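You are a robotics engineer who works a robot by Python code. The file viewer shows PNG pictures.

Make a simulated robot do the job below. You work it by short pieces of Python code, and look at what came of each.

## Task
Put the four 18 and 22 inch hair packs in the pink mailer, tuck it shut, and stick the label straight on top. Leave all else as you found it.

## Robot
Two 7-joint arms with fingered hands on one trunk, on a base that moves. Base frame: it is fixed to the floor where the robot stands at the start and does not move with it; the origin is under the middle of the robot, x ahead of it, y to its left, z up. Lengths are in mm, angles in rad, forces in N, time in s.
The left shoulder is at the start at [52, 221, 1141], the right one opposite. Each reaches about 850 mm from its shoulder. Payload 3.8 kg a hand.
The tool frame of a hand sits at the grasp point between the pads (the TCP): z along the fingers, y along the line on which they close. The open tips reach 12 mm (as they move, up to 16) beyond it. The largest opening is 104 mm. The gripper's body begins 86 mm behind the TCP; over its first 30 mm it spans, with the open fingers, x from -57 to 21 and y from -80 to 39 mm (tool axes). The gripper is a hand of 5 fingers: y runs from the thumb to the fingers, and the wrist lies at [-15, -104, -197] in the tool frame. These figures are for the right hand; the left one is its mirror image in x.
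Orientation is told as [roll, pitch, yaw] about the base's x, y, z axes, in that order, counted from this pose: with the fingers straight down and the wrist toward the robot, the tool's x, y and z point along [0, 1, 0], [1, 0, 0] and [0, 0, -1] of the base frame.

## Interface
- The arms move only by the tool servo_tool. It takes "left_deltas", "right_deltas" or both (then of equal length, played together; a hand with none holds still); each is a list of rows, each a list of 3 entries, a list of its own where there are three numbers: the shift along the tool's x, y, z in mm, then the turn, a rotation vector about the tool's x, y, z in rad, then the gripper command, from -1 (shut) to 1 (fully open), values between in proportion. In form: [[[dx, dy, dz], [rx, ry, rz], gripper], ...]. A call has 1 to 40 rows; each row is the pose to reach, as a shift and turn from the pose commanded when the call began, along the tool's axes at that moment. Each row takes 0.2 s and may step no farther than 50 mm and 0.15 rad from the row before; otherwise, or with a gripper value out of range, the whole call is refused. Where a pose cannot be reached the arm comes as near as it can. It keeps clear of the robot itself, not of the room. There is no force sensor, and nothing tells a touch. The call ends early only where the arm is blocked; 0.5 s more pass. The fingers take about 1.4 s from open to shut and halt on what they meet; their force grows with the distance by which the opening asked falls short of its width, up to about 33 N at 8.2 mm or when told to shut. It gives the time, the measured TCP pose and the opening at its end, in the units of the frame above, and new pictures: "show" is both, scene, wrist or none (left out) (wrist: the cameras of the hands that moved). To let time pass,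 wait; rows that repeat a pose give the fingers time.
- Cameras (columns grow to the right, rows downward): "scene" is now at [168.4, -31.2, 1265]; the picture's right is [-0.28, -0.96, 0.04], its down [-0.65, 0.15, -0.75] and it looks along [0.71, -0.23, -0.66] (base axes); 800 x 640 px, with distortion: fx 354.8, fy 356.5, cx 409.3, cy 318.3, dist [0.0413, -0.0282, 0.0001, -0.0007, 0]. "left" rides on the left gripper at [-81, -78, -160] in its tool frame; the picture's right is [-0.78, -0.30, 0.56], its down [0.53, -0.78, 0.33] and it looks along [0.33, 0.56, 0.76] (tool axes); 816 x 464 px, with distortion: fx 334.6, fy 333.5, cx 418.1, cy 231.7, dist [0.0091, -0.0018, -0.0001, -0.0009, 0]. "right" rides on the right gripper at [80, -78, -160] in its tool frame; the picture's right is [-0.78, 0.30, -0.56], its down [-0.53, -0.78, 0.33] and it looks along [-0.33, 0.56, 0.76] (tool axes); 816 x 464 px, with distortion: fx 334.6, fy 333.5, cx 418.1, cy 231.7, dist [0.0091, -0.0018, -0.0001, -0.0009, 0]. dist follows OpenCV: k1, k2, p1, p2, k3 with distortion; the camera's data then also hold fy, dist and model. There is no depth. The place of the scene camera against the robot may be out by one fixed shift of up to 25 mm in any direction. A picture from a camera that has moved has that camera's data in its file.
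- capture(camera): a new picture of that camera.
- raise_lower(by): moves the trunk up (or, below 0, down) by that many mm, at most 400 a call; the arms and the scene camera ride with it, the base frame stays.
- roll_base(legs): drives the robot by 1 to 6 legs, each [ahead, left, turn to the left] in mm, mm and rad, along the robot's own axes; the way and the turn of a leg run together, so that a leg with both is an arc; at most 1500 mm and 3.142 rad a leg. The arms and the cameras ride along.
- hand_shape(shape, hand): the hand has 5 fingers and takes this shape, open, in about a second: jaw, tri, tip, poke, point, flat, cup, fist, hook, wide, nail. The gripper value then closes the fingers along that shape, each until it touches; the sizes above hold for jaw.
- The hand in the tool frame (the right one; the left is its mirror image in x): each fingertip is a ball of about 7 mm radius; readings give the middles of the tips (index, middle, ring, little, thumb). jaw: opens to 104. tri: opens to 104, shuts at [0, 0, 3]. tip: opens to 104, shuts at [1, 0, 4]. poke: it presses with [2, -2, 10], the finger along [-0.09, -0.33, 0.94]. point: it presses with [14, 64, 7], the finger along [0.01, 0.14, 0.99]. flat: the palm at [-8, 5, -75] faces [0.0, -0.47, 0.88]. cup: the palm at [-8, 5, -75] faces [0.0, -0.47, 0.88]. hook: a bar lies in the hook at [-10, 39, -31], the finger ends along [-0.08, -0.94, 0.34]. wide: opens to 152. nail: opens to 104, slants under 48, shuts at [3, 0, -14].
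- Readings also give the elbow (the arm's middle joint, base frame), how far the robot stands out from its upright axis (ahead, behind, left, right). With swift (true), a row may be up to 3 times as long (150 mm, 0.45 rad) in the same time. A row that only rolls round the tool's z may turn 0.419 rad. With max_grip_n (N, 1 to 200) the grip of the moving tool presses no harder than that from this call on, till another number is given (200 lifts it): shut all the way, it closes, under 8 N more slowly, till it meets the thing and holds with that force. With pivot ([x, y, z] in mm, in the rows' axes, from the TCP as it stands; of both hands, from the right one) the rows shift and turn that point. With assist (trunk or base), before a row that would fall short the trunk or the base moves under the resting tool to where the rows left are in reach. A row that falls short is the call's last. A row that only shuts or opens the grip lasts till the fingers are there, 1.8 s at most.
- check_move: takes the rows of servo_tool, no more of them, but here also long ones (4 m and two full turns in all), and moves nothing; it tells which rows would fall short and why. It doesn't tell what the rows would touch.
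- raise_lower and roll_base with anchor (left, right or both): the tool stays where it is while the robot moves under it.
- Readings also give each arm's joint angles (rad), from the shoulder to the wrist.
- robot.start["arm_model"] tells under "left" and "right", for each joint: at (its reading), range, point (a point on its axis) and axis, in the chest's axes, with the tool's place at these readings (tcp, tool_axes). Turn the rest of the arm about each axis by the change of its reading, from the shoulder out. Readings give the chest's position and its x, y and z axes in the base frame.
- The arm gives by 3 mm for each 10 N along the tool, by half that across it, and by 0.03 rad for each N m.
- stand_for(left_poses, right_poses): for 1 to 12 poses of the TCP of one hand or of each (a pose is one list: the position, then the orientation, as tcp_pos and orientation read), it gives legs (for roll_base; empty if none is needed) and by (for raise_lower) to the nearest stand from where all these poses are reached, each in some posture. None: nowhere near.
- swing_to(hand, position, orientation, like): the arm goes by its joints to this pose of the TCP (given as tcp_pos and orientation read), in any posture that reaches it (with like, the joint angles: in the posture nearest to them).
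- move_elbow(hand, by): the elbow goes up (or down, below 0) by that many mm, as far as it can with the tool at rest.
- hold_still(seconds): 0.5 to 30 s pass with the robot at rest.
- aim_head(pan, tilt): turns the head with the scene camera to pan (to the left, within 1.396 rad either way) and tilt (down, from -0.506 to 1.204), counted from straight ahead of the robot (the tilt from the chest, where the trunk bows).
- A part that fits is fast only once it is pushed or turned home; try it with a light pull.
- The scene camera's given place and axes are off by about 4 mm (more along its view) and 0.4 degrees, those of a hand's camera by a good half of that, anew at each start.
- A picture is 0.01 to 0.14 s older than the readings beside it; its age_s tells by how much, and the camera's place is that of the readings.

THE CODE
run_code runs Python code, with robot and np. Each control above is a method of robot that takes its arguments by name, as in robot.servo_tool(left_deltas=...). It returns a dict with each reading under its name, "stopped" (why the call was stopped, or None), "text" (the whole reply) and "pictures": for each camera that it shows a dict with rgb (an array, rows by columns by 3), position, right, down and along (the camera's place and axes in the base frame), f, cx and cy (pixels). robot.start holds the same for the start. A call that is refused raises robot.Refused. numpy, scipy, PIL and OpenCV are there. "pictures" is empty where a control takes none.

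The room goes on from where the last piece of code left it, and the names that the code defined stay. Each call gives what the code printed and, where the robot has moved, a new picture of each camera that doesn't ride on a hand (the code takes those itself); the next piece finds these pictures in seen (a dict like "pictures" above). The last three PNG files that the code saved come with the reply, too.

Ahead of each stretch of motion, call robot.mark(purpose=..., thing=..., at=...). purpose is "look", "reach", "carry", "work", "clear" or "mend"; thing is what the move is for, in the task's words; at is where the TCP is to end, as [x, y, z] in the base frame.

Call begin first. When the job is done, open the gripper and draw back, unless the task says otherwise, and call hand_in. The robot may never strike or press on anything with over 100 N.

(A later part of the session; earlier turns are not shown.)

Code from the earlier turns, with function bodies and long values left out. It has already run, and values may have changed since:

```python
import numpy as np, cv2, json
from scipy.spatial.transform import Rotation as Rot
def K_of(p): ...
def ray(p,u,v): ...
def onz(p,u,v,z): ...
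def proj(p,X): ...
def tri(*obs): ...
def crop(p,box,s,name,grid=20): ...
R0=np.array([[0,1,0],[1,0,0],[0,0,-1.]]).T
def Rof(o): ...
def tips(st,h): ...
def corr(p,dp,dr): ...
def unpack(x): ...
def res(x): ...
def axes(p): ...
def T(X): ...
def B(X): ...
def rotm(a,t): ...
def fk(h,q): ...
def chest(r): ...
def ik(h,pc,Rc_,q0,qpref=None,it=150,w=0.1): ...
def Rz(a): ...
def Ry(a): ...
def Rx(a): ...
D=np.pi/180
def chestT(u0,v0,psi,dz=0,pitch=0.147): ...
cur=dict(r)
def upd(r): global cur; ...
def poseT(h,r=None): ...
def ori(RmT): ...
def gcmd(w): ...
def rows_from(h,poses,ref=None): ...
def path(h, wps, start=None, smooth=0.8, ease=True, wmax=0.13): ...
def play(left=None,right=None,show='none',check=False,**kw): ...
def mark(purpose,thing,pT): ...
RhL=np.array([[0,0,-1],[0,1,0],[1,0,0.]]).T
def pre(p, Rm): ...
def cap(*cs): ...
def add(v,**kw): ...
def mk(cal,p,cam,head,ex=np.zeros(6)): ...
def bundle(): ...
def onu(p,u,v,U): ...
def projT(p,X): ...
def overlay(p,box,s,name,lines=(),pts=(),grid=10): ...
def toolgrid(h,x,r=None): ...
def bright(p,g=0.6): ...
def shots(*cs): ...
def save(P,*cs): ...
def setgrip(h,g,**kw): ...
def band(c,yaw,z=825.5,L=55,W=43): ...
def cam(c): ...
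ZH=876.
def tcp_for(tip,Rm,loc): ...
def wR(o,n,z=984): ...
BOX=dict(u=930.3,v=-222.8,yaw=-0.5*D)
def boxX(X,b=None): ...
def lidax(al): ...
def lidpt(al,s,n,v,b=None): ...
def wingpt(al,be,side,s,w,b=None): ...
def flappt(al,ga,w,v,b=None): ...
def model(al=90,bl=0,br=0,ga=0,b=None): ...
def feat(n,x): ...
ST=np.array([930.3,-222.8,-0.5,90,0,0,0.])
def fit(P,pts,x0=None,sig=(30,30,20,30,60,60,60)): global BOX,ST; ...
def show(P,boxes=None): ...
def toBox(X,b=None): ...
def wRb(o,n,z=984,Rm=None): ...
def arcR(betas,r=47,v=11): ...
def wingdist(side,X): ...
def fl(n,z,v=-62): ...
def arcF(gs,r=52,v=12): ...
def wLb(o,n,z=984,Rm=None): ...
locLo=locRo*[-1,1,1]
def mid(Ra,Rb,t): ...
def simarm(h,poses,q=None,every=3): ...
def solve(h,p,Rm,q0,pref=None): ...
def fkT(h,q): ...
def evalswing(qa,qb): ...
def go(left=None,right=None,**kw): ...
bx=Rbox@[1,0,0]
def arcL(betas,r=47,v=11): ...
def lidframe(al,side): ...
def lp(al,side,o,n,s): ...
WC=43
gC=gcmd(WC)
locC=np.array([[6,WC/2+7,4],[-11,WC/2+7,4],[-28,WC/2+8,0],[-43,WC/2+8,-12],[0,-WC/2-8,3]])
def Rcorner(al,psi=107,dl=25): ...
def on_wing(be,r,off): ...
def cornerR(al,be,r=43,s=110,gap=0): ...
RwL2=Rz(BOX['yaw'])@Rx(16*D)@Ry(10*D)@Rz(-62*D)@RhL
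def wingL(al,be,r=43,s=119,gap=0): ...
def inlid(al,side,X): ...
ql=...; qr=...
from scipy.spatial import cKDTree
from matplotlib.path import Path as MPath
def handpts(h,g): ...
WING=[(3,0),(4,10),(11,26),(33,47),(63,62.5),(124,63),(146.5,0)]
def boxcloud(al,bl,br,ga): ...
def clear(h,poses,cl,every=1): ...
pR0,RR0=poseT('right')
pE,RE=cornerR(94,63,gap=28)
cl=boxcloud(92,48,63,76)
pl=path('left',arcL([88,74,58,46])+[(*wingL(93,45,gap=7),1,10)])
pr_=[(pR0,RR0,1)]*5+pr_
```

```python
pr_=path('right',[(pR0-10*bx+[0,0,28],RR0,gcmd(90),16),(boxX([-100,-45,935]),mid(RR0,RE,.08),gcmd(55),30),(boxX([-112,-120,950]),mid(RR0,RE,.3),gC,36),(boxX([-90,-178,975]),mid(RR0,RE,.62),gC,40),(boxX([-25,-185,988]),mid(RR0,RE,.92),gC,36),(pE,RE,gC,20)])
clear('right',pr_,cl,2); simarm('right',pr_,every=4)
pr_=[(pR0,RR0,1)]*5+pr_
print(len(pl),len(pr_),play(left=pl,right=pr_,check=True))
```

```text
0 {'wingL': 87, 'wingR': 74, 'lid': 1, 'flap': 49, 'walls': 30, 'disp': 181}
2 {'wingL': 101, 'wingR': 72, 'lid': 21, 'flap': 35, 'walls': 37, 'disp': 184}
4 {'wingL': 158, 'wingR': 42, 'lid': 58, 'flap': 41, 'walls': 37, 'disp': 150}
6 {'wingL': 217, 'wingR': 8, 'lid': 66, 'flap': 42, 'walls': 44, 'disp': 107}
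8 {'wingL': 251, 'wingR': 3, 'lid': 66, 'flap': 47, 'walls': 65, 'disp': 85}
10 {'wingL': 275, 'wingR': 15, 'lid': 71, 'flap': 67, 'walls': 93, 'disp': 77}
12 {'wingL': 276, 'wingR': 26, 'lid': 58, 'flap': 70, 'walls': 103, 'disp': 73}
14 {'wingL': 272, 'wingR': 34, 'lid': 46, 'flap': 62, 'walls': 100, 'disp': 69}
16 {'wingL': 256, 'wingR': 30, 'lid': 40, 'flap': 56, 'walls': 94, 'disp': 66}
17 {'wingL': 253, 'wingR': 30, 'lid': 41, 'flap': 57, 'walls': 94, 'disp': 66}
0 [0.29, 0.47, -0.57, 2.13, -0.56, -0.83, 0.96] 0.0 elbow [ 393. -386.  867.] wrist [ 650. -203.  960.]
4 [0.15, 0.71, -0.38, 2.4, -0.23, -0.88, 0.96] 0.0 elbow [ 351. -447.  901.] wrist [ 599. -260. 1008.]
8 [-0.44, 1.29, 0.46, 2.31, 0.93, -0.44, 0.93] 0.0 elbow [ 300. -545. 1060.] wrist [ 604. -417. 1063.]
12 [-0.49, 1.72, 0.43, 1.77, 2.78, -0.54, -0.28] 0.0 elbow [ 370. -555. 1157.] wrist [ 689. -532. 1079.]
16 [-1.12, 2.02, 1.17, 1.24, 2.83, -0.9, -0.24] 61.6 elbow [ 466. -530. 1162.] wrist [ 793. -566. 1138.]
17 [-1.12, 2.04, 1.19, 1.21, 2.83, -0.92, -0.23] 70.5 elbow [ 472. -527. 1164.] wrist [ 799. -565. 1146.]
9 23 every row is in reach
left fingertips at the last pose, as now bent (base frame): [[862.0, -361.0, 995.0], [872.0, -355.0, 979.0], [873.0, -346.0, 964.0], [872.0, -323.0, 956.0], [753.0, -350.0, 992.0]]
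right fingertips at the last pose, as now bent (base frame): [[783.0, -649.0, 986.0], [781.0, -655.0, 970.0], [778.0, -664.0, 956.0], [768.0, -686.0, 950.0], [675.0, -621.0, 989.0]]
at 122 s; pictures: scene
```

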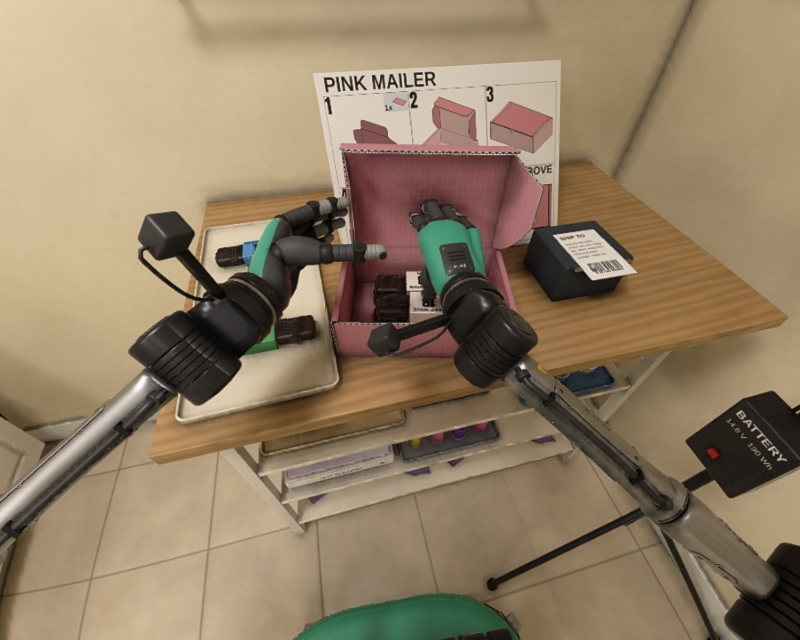

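```python
pr_=path('right',[(pR0-10*bx+[0,0,28],RR0,gcmd(90),16),(boxX([-104,-45,935]),mid(RR0,RE,.08),gcmd(55),30),(boxX([-123,-120,950]),mid(RR0,RE,.3),gC,36),(boxX([-98,-182,975]),mid(RR0,RE,.62),gC,40),(boxX([-25,-185,988]),mid(RR0,RE,.92),gC,36),(pE,RE,gC,20)])
clear('right',pr_[5:11],cl,1)
pr_=[(pR0,RR0,1)]*5+pr_
mark('reach','the right wing and lid of the pink mailer',pE)
go(left=pl,right=pr_)
P=shots(); ST[3]=92; ST[4]=45; ST[5]=63; ST[6]=76
BX={'right':((100,60,700,464),2),'scene':((200,60,680,380),2.5),'left':((250,100,750,464),2)}
show(P,BX)
```

```text
0 {'wingL': 189, 'wingR': 23, 'lid': 71, 'flap': 46, 'walls': 39, 'disp': 130}
1 {'wingL': 219, 'wingR': 17, 'lid': 75, 'flap': 46, 'walls': 44, 'disp': 109}
2 {'wingL': 241, 'wingR': 17, 'lid': 78, 'flap': 46, 'walls': 52, 'disp': 94}
3 {'wingL': 255, 'wingR': 13, 'lid': 76, 'flap': 50, 'walls': 64, 'disp': 85}
4 {'wingL': 268, 'wingR': 16, 'lid': 76, 'flap': 60, 'walls': 79, 'disp': 80}
5 {'wingL': 280, 'wingR': 22, 'lid': 78, 'flap': 71, 'walls': 94, 'disp': 77}
left 23 rows; at [882.4 -71.8 992.2] err [-1.5 -0.2 -0. ] rot err 0.008 open 101.7 elbow [567.5 369.8 993.1] q [0.909, 0.873, -0.939, 2.101, 0.3, -0.672, 2.21]
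right 23 rows; at [ 891.3 -372.6  985.7] err [-0.1  0.3 -0.8] rot err 0.003 open 43.8 elbow [ 486.4 -484.1  996.4] q [0.909, 0.798, -0.312, 1.182, 1.899, -1.276, 0.213]
at 129 s; pictures: scene, right_o.png, scene_o.png, left_o.png
```

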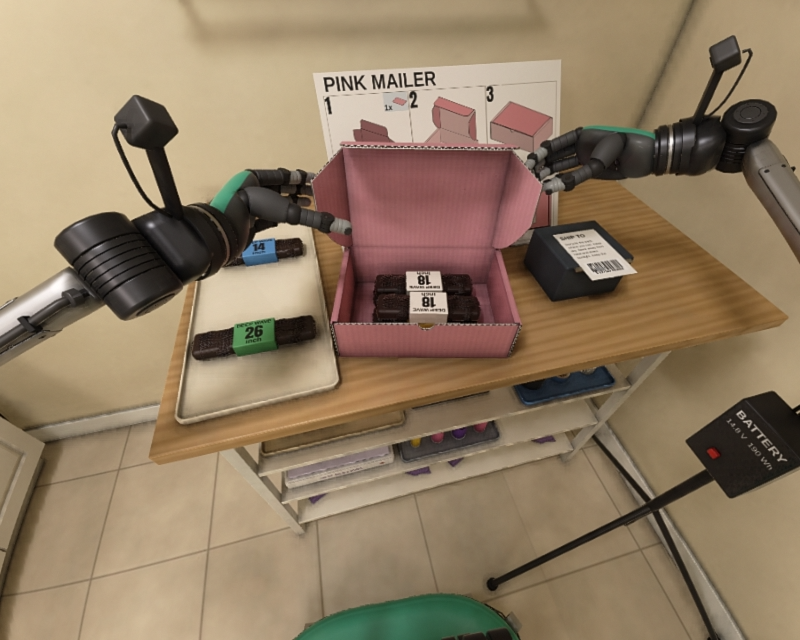

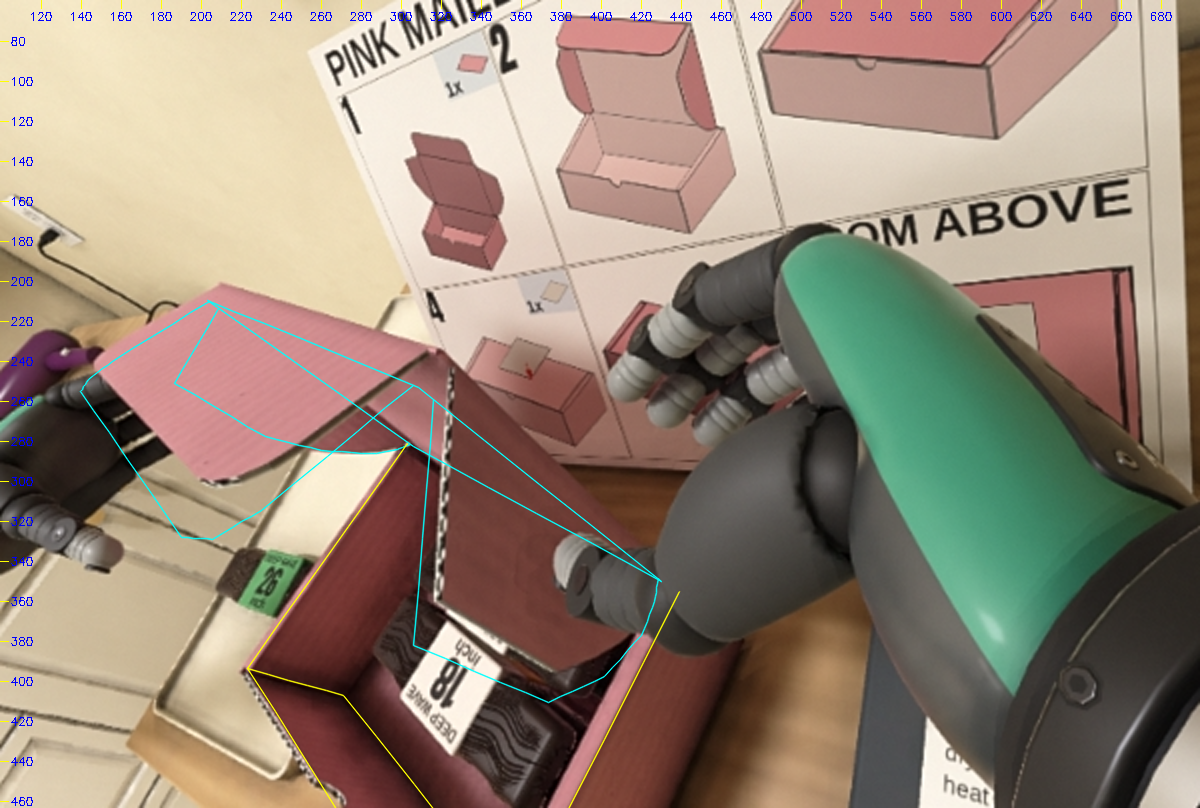

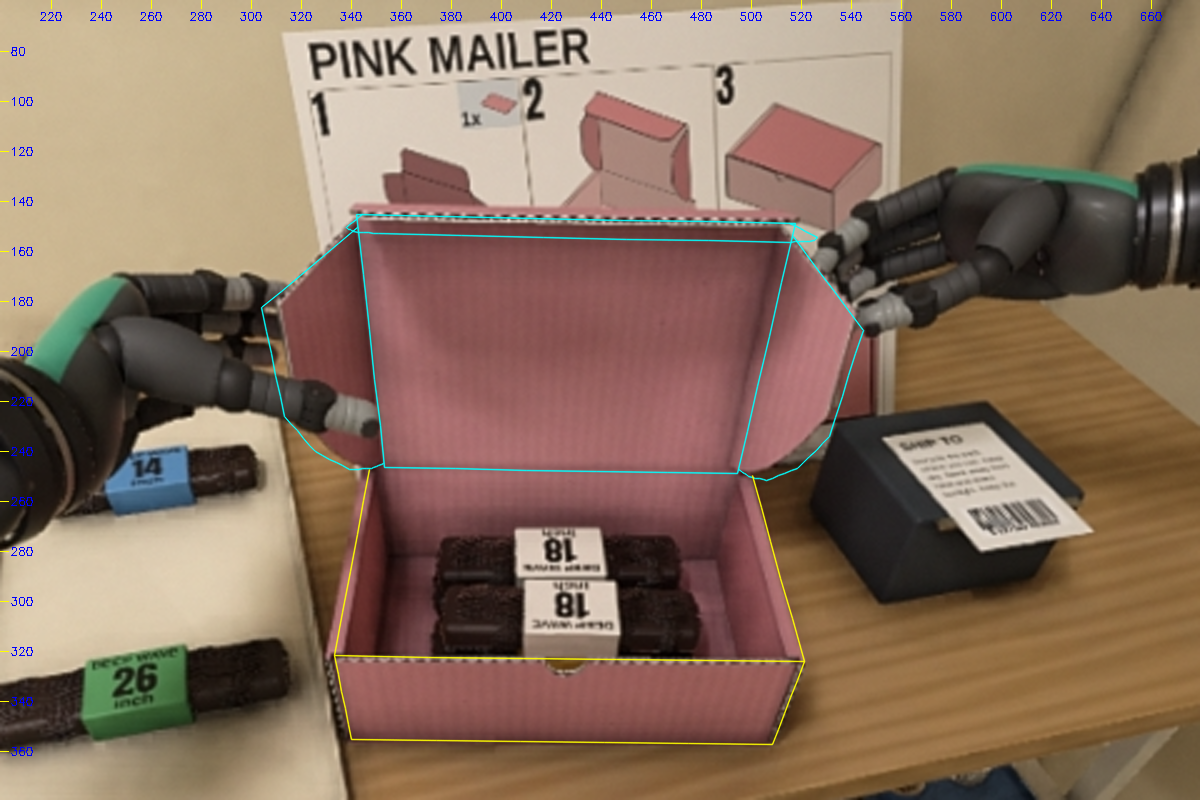

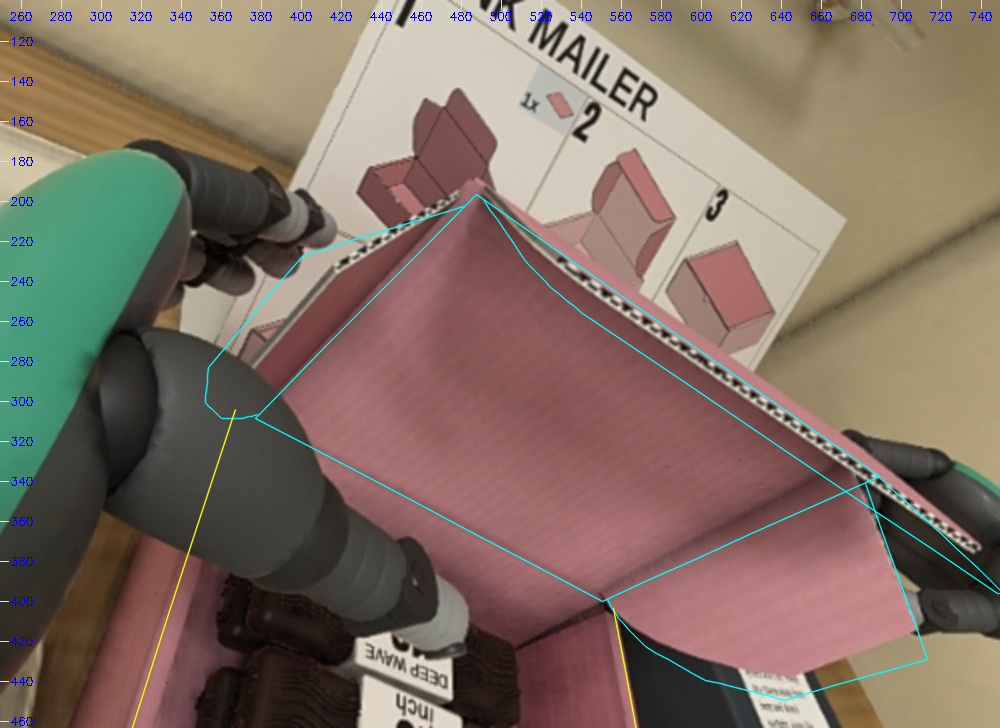

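```python
ST[3]=97; ST[4]=58
fit(P,[('scene','FLb',337,356),('scene','FLt',331.5,322.5),('scene','FRt',519.5,324.5),('scene','FRb',508,357),('scene','wL',311.5,180),('scene','wR',541,184),('scene','lidL',341,142),('scene','lidR',513,144.5),
 ('right','wR',318,360),('right','wR2',376.5,395),('right','lidR',321,234),('right','lidL',210,201),('right','FLt',222,395),
 ('left','wL',417,233),('left','lidL',487,189),('left','hR',550,398),('left','wR',708,416),('left','wR2',639,438),('left','fR',738,373)])
for h,sd in[('right',-1),('left',1)]: print(h,inlid(ST[3],sd,T(tips(cur,h))))
show(P,BX)
```

```text
u,v,yaw,lid,wingL,wingR,flap [ 917.  -211.3  -13.7   96.6   58.9   60.9   78.3]
res [[2.1, 0.1], [1.7, -0.2], [-0.0, -1.7], [-0.0, -0.7], [-0.4, 0.1], [1.8, -0.7], [-0.4, 0.2], [0.1, 0.3], [-1.6, -4.1], [0.0, 2.2], [-0.3, -0.1], [0.3, 0.8], [0.4, -0.5], [0.3, -0.1], [-4.1, -1.9], [-1.3, -0.4], [0.5, -5.5], [3.3, 0.5], [0.8, 1.6]]
right [[ 35.6 -26.  115.4]
 [ 43.  -29.   99.3]
 [ 52.  -33.6  86.9]
 [ 67.9 -39.5  79.4]
 [ 55.2  28.  107.8]]
left [[ 38.3  26.4 118. ]
 [ 42.2  27.5 101.1]
 [ 51.1  28.7  86.6]
 [ 69.1  41.5  76.7]
 [-16.2 130.7 101.5]]
at 129 s; pictures: right_o.png, scene_o.png, left_o.png
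```

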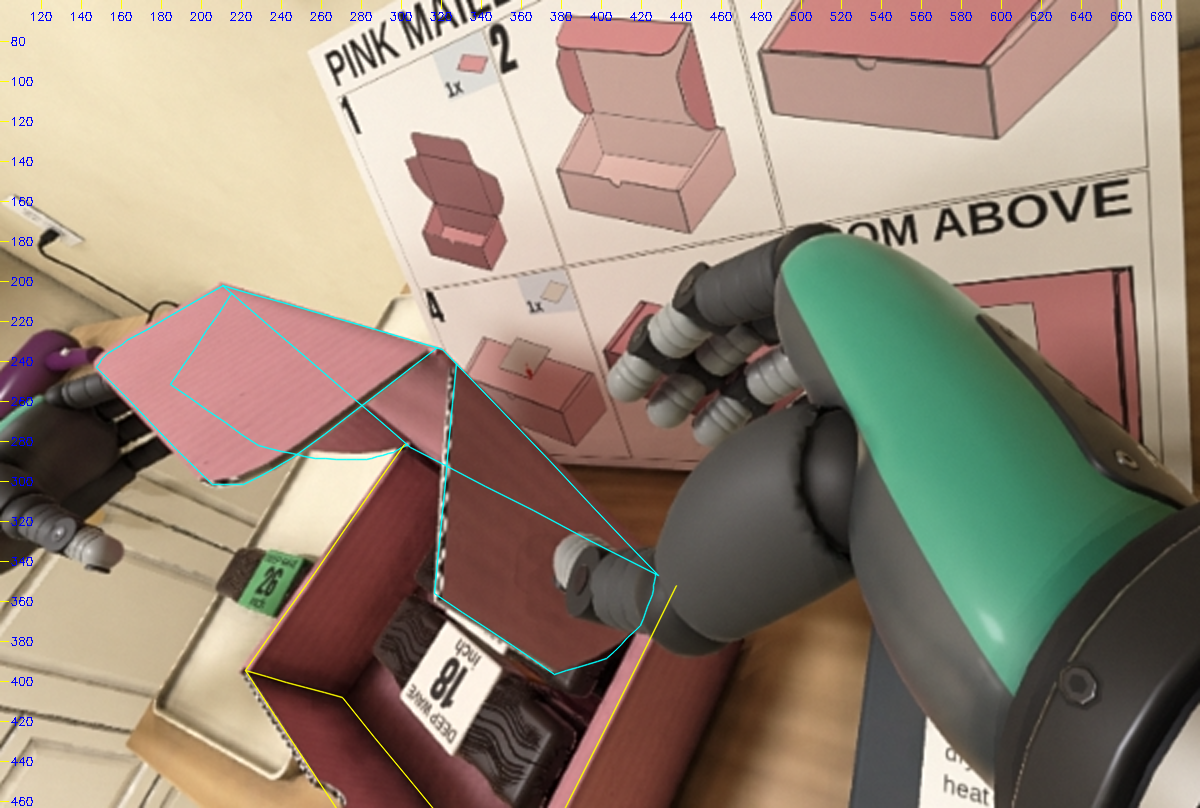

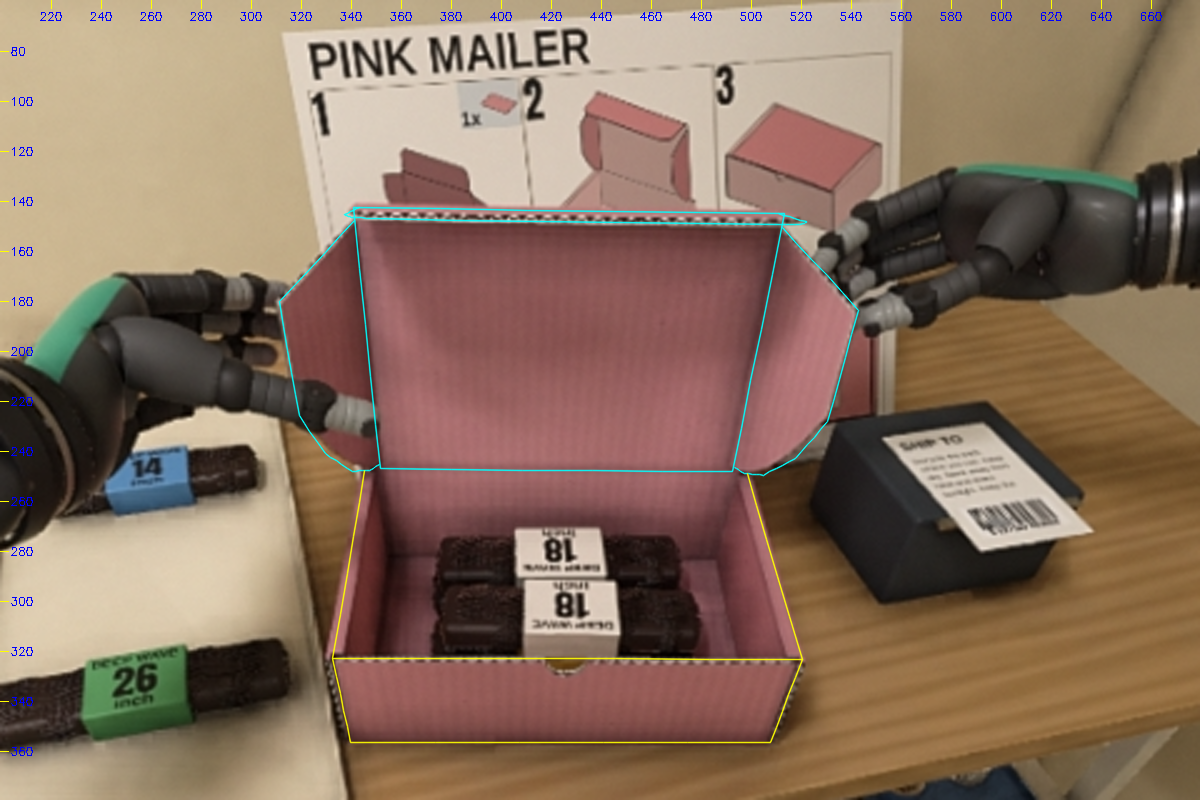

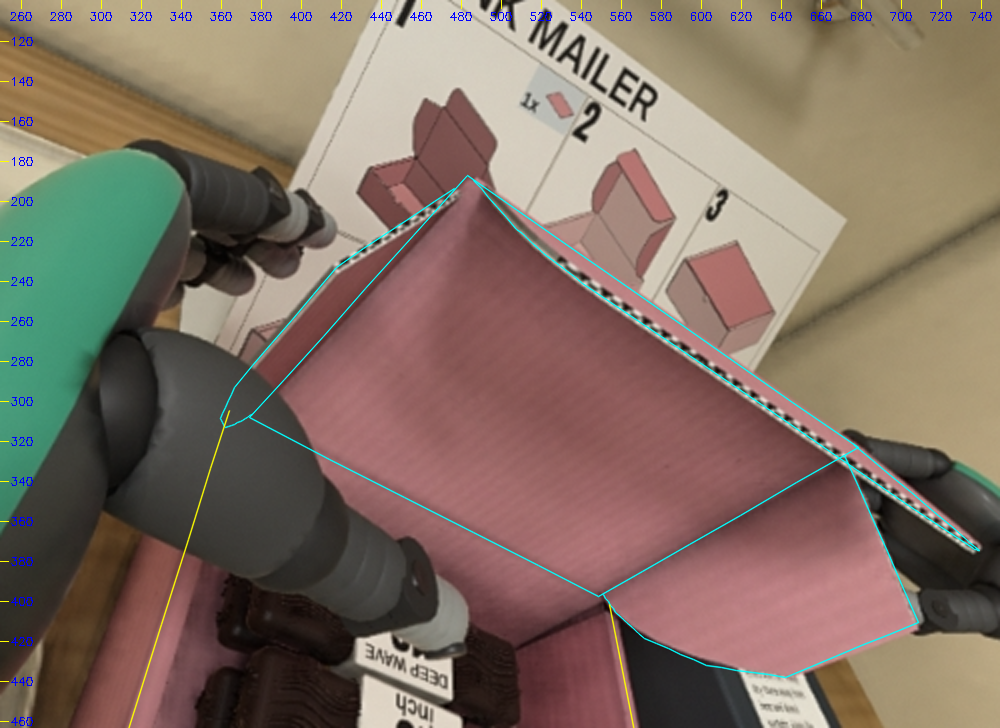

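```python
def both(seq):
    Ls=[];Rs_=[]
    for al,bl,br,gl,gr in seq:
        Ls.append((*wingL(al,bl,gap=gl),1)); Rs_.append((*cornerR(al,br,gap=gr),gC))
    return Ls,Rs_
seq=[(96,59,61,10,22),(96.5,59,61,5,12),(96.5,59,61,0,2),(96.5,67,69,0,0),(96,78,80,0,0),(95,89,92,0,0),(93,98,101,0,0),(90,103,106,0,0)]+[(a,103,106,0,0) for a in [85,80,75,70,66,64]]
pl,pr_=both(seq)
Lf,Rf=both([(a,103,106,0,0) for a in [60,55,50,45,40]])
print(play(left=pl+Lf,right=pr_+Rf,check=True))
mark('work','the lid of the pink mailer',pr_[-1][0])
go(left=pl,right=pr_)
P=shots(); ST[3]=65; ST[4]=103; ST[5]=106
show(P,BX)
```

```text
every row is in reach
left fingertips at the last pose, as now bent (base frame): [[760.0, -336.0, 918.0], [760.0, -332.0, 902.0], [761.0, -322.0, 887.0], [760.0, -299.0, 879.0], [641.0, -326.0, 916.0]]
right fingertips at the last pose, as now bent (base frame): [[685.0, -526.0, 958.0], [692.0, -539.0, 950.0], [697.0, -553.0, 944.0], [698.0, -573.0, 944.0], [648.0, -526.0, 913.0]]
left 14 rows; at [797.3 -92.2 960.5] err [ 1.1 -0.5  0.4] rot err 0.004 open 101.7 elbow [533.6 369.4 960.5] q [0.682, 0.874, -0.939, 2.335, 0.007, -0.806, 2.351]
right 14 rows; at [ 832.4 -297.9  971.9] err [0.5 0.2 2.4] rot err 0.003 open 42.8 elbow [ 392.5 -479.1  933.9] q [0.36, 0.796, -0.03, 1.756, 1.937, -0.892, -0.162]
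at 132 s; pictures: scene, right_o.png, scene_o.png, left_o.png
```

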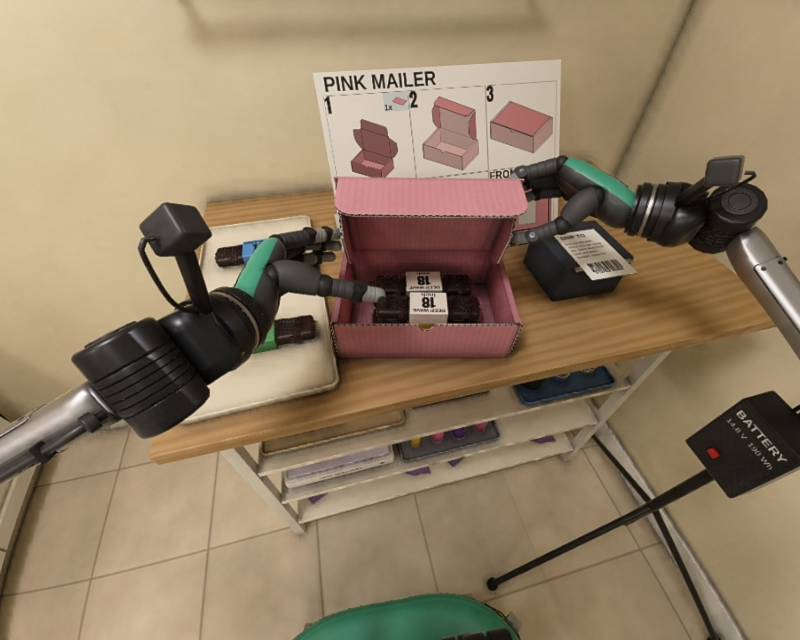

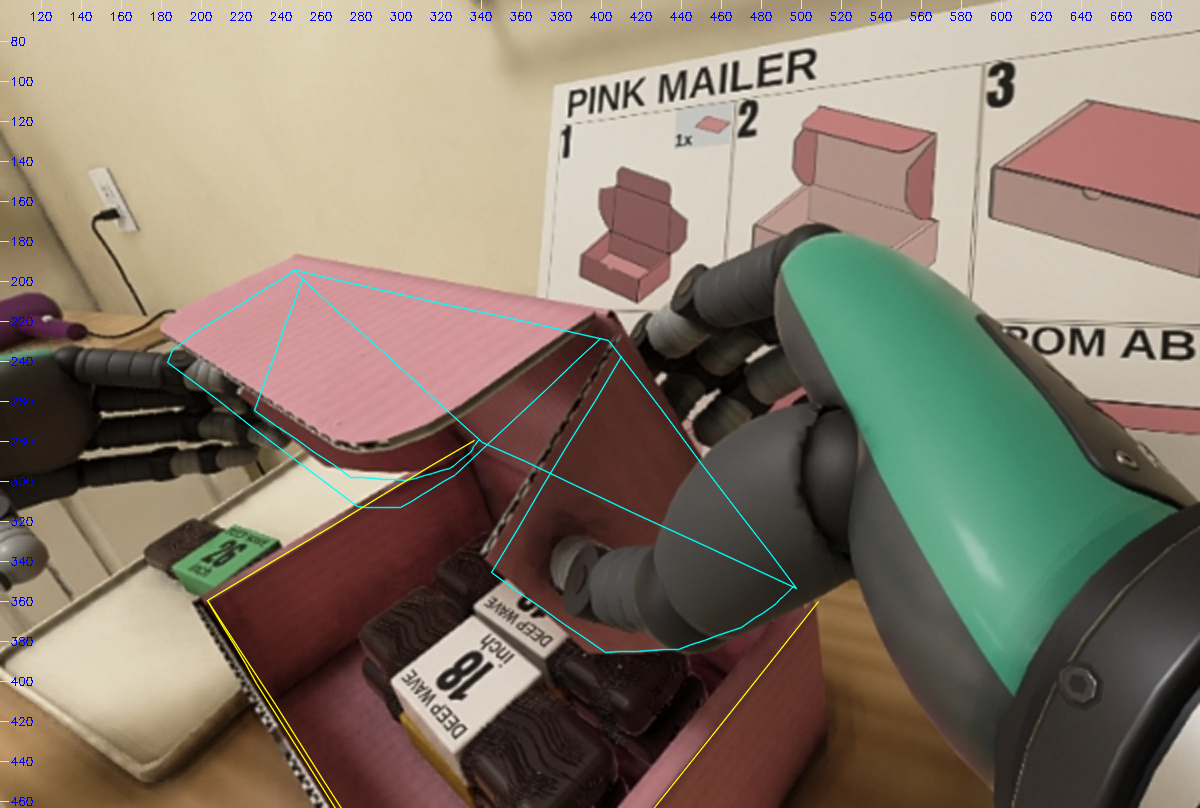

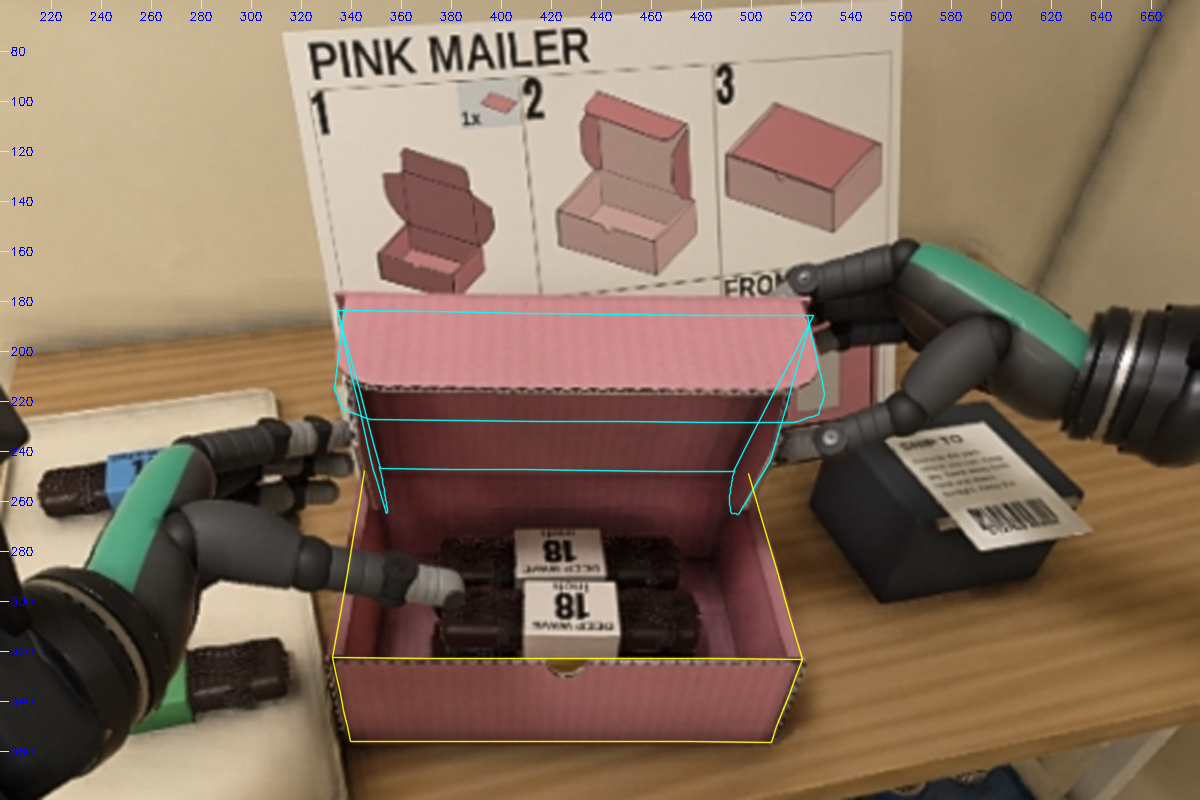

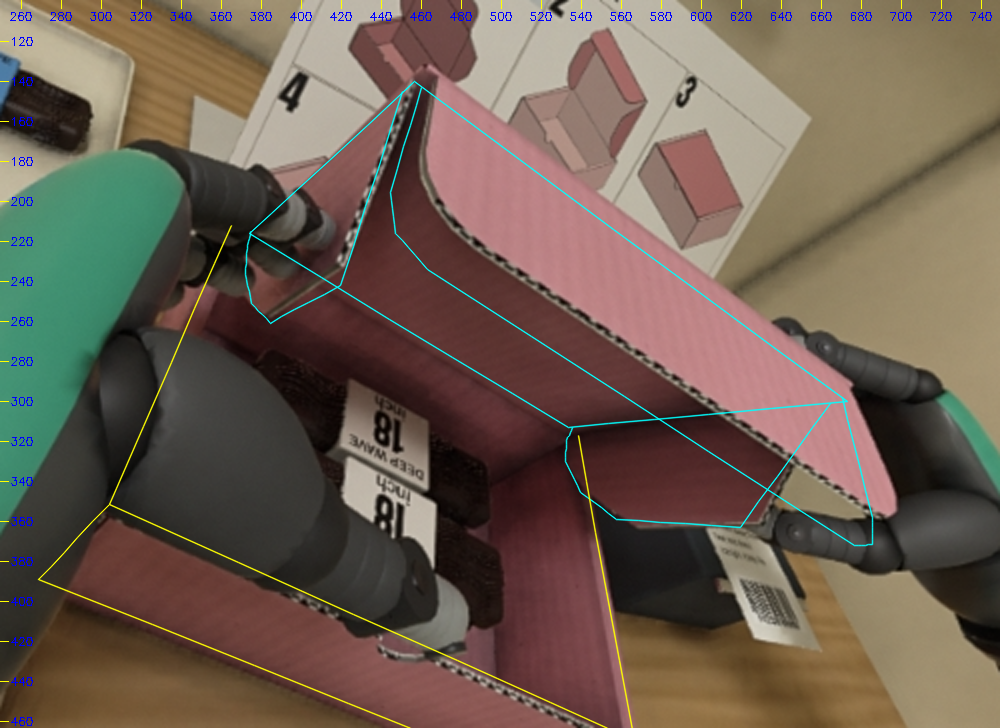

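```python
ST[3]=68.5
fit(P,[('scene','FLb',338,357),('scene','FLt',331.5,323.5),('scene','FRt',520.5,325),('scene','FRb',509,357.5),('scene','lidL',334,177),('scene','lidR',524,179),
 ('right','wR',342,336),('right','lidR',405,215),('right','lidL',248,187),('right','FLt',199,360),('right','fR',270,283),('right','wL2',278,293),
 ('left','wL',420.5,232),('left','lidL',464,132),('left','hR',535,313),('left','wR',631,361),('left','wR2',569,361),('left','lidR',676,291),('left','FLt',304,355),('left','wL2',382,257)])
for h,sd in[('right',-1),('left',1)]: print(h,inlid(ST[3],sd,T(tips(cur,h))))
crop(P['scene'],(310,160,550,300),5,'a.png',10)
```

```text
u,v,yaw,lid,wingL,wingR,flap [ 912.3 -210.5  -14.3   68.9   99.8  103.8   72.6]
res [[-0.1, 0.9], [0.3, 0.5], [-0.9, 1.3], [-1.0, 2.1], [0.3, 0.4], [0.8, 1.9], [0.4, 1.0], [1.5, 4.5], [2.0, 1.1], [0.8, 1.1], [21.5, -0.6], [-8.9, 0.9], [0.2, -1.7], [-3.4, -0.7], [-0.8, 4.3], [-2.2, -0.2], [-4.8, 1.1], [-0.4, 3.0], [-2.5, 0.3], [0.8, -0.2]]
right [[-24.7  -8.7 115.3]
 [-16.1 -11.3  99.6]
 [ -7.3 -16.5  87.4]
 [  8.4 -23.2  80. ]
 [ -1.8  47.2 105.7]]
left [[ -2.1  49.6 113.4]
 [  1.6  58.5  99. ]
 [ 10.4  66.6  86.8]
 [ 28.1  82.8  84. ]
 [-58.  148.6 148.1]]
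at 132 s; pictures: a.png
```

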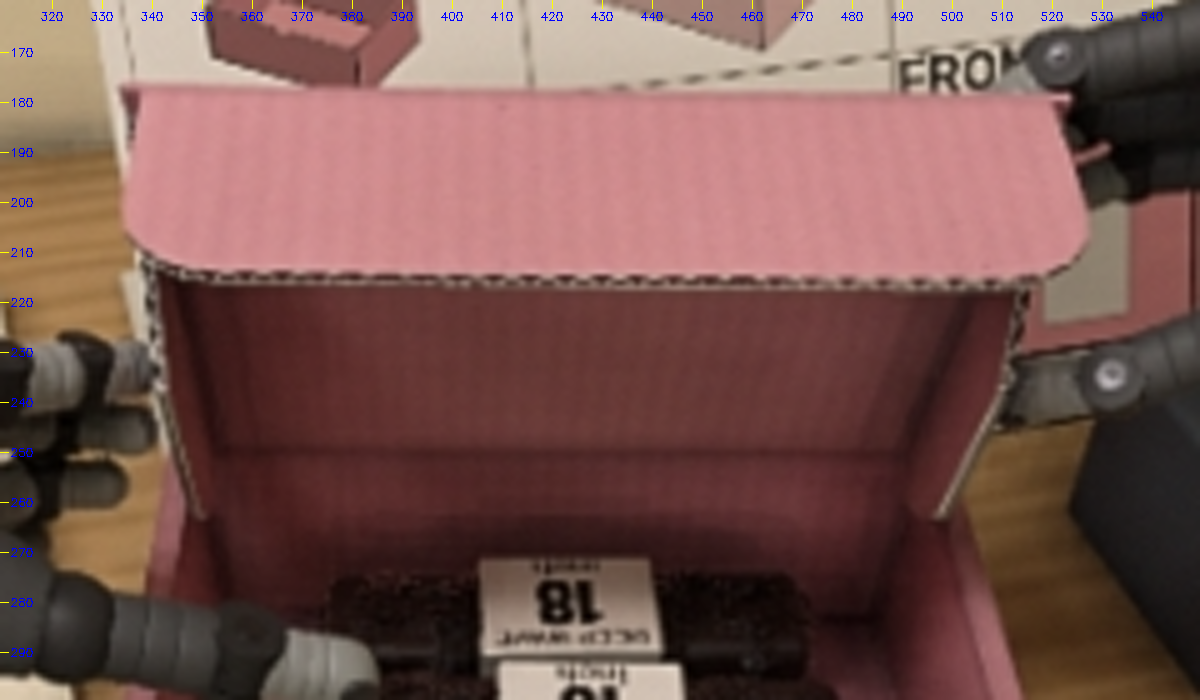

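```python
def hinge_rot(da):  # close the lid by da degrees
    return Rot.from_rotvec(Rz(BOX['yaw'])@[0,-1,0]*(da*D)).as_matrix(), boxX([0,0,ZH])
def follow_R(p,Rm,da):
    A,c=hinge_rot(da); return c+A@(p-c),A@Rm
def follow_tip(p,Rm,loc,da):
    A,c=hinge_rot(da); return c+A@(p+Rm@loc-c)-Rm@loc,Rm
pR0,RR0=poseT('right'); pL0,RL0=poseT('left')
das=[2,6,11,16,21,25,28,29]
pr_=[(*follow_R(pR0,RR0,d),gC) for d in das]; pl=[(*follow_tip(pL0,RL0,locLo[0],d),1) for d in das]
print(toBox(pl[-1][0]+locLo@RL0.T)); print(toBox(pr_[-1][0]+locC@pr_[-1][1].T))
go(left=pl,right=pr_)
P=shots(); ST[3]=40; ST[6]=75
show(P,BX)
```

```text
[[-118.7  111.2  910.9]
 [-121.2  114.9  894.4]
 [-125.1  123.3  879.6]
 [-139.1  141.5  871.5]
 [-223.7   55.   907.9]]
[[ -83.9  -89.9  955.7]
 [ -70.   -96.7  948.7]
 [ -56.3 -106.6  944.3]
 [ -46.3 -123.   943.7]
 [-110.8 -110.8  908.4]]
left 8 rows; at [766.4 -84.  907.7] err [-0.2  0.3  0.4] rot err 0.004 open 100.3 elbow [497.1 381.3 945.4] q [0.487, 0.906, -0.953, 2.344, -0.241, -0.726, 2.454]
right 8 rows; at [ 792.9 -287.3  929.3] err [-1.2  0.8 -3.5] rot err 0.005 open 43.6 elbow [ 344.8 -409.8  877.1] q [0.099, 0.508, 0.185, 1.834, 2.042, -0.953, -0.894]
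at 134 s; pictures: scene, right_o.png, scene_o.png, left_o.png
```

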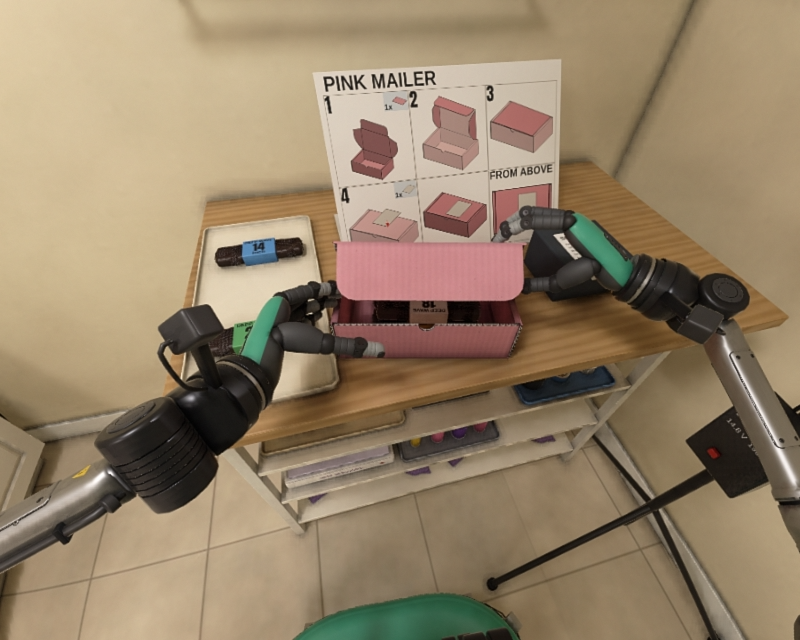

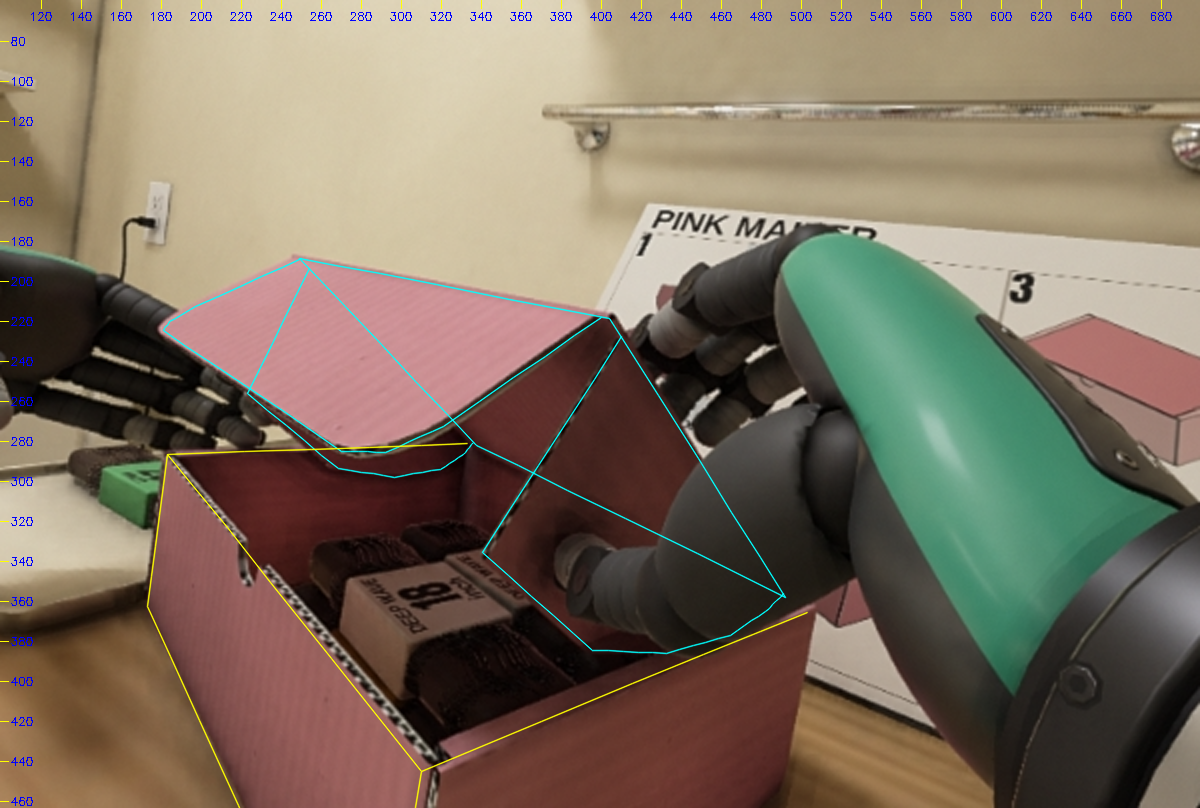

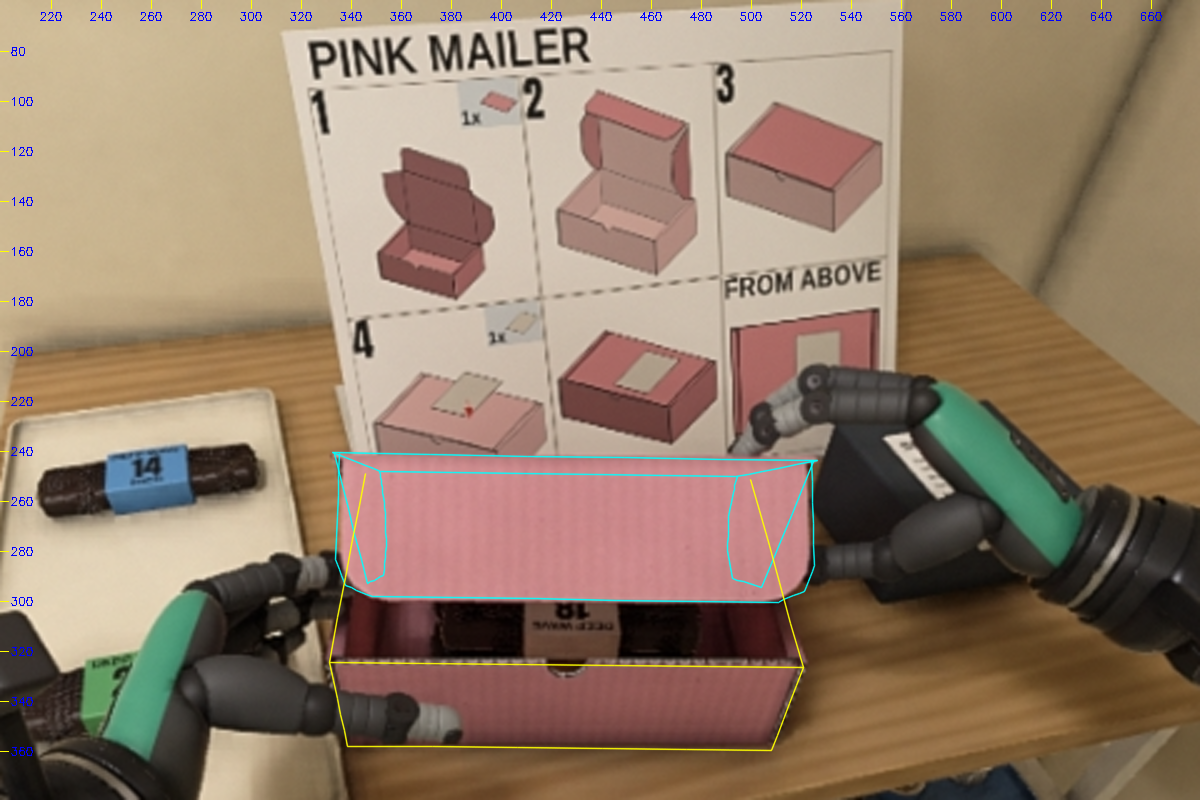

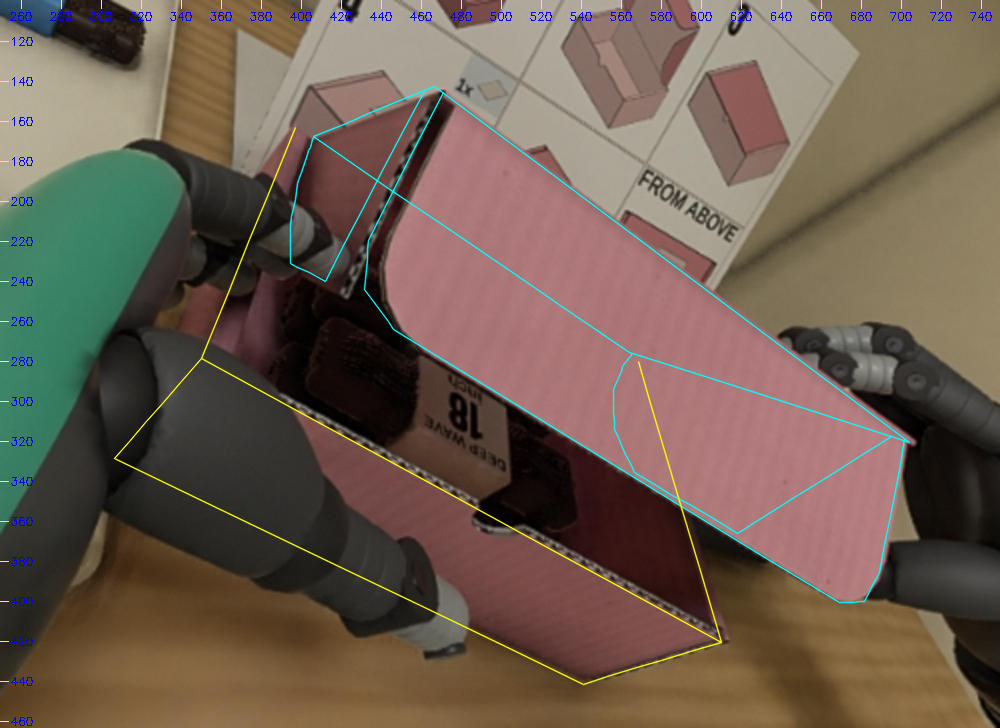

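```python
fit(P,[('scene','FLb',338,357),('scene','FLt',331.5,323),('scene','FRt',521,325),('scene','FRb',509,357.5),('scene','lidL',333.5,241),('scene','lidR',525,243.5),
 ('right','wR',341,336),('right','lidR',405,216),('right','lidL',246,187),('right','FLt',182,286),('right','FRt',317,442),('right','FLb',173,363),
 ('left','wL',423,247),('left','lidL',467,143),('left','lidR',706,320),('left','FRt',612,420),('left','FRb',543,441),('left','fR',682,398)])
for h,sd in[('right',-1),('left',1)]: print(h,inlid(ST[3],sd,T(tips(cur,h))))
Rbox=Rz(BOX['yaw']); bx=Rbox@[1,0,0]; by=Rbox@[0,1,0]
pR0,RR0=poseT('right'); pL0,RL0=poseT('left'); A0=ST[3]
eo,en,es=lidframe(A0,-1); iR=pR0+RR0@locC[0]
def swingR(a):
    A=Rot.from_rotvec(es*a*D).as_matrix(); return iR+A@(pR0-iR),A@RR0
for a in(26,-26): p,Rm=swingR(a); print(a,inlid(A0,-1,p+locC@Rm.T).round().tolist())
RtL=Rbox@Rz(-15*D)@Ry(-45*D)@R0
def thumbL(al,ga,r=38,v=-22,gap=0):
    off=9.5+gap; X=lidpt(al,153+r*np.cos(ga*D)+off*np.sin(ga*D),r*np.sin(ga*D)-off*np.cos(ga*D),v)
    return tcp_for(X,RtL,locLo[4]),RtL
pre_=thumbL(A0,ST[6],gap=14)[0]
pl=path('left',[(pL0+24*by+[0,0,2],RL0,1,9),(pL0+30*by-15*bx+[0,0,50],mid(RL0,RtL,.2),1,25),(boxX([-160,60,1010]),mid(RL0,RtL,.75),1,36),(pre_+[0,0,6],RtL,1,30),(pre_,RtL,1,10)])
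cl=boxcloud(A0,90,90,ST[6]); clear('left',pl,cl,2); simarm('left',pl,every=5)
```

```text
u,v,yaw,lid,wingL,wingR,flap [ 912.1 -209.8  -13.8   40.   106.7  103.9   75. ]
res [[0.3, 1.6], [0.8, 1.8], [-0.8, 0.7], [-0.5, 1.6], [-0.9, 0.1], [1.7, -0.4], [0.9, -0.5], [0.7, 2.6], [1.8, 1.1], [0.3, 1.0], [-4.5, 1.3], [-2.0, -0.1], [0.2, -2.0], [0.2, 0.6], [-2.0, -0.3], [-2.8, -1.3], [-1.4, -0.1], [-0.3, 1.5]]
right [[-24.6  -3.7 114.4]
 [-16.5  -7.1  98.8]
 [ -7.6 -12.4  86.6]
 [  8.1 -18.9  79.3]
 [ -4.   49.6 104.6]]
left [[ -8.5  54.9 119.4]
 [  2.4  63.7 104.4]
 [ 10.7  75.7  98.3]
 [ 29.   92.1 102.9]
 [-56.5 118.8 191.4]]
26 [[-24.0, -3.0, 115.0], [-19.0, -9.0, 100.0], [-13.0, -19.0, 86.0], [-0.0, -31.0, 78.0], [18.0, 36.0, 105.0]]
-26 [[-24.0, -3.0, 115.0], [-16.0, -3.0, 100.0], [-5.0, -4.0, 86.0], [12.0, -2.0, 78.0], [-29.0, 54.0, 105.0]]
0 {'wingL': -6, 'wingR': 183, 'lid': 40, 'flap': 37, 'walls': -2, 'disp': 316}
2 {'wingL': 8, 'wingR': 197, 'lid': 41, 'flap': 46, 'walls': 11, 'disp': 330}
4 {'wingL': 16, 'wingR': 213, 'lid': 26, 'flap': 24, 'walls': 45, 'disp': 346}
6 {'wingL': 19, 'wingR': 212, 'lid': 11, 'flap': 14, 'walls': 81, 'disp': 346}
8 {'wingL': 21, 'wingR': 198, 'lid': 14, 'flap': 17, 'walls': 94, 'disp': 333}
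10 {'wingL': 47, 'wingR': 186, 'lid': 40, 'flap': 39, 'walls': 95, 'disp': 322}
12 {'wingL': 81, 'wingR': 154, 'lid': 64, 'flap': 32, 'walls': 94, 'disp': 293}
14 {'wingL': 125, 'wingR': 107, 'lid': 41, 'flap': 21, 'walls': 92, 'disp': 249}
16 {'wingL': 133, 'wingR': 93, 'lid': 34, 'flap': 13, 'walls': 87, 'disp': 234}
0 [0.49, 0.91, -0.95, 2.34, -0.24, -0.72, 2.46] 0.0 elbow [496. 382. 947.] wrist [617.  76. 960.]
5 [0.64, 1.07, -0.96, 2.48, -0.11, -0.84, 2.24] 9.8 elbow [509. 409. 993.] wrist [ 611.   97. 1013.]
10 [0.99, 0.79, -1.14, 2.47, -0.07, -1.18, 1.62] 0.0 elbow [587. 346. 987.] wrist [ 601.   27. 1071.]
15 [1.25, 0.35, -1.35, 2.16, -0.15, -1.36, 1.25] 0.0 elbow [ 655.  221. 1003.] wrist [ 606.  -95. 1084.]
16 [1.25, 0.34, -1.35, 2.15, -0.16, -1.36, 1.25] 0.0 elbow [ 655.  219. 1003.] wrist [ 606.  -96. 1082.]
at 134 s; pictures: none, as the robot has not moved
```

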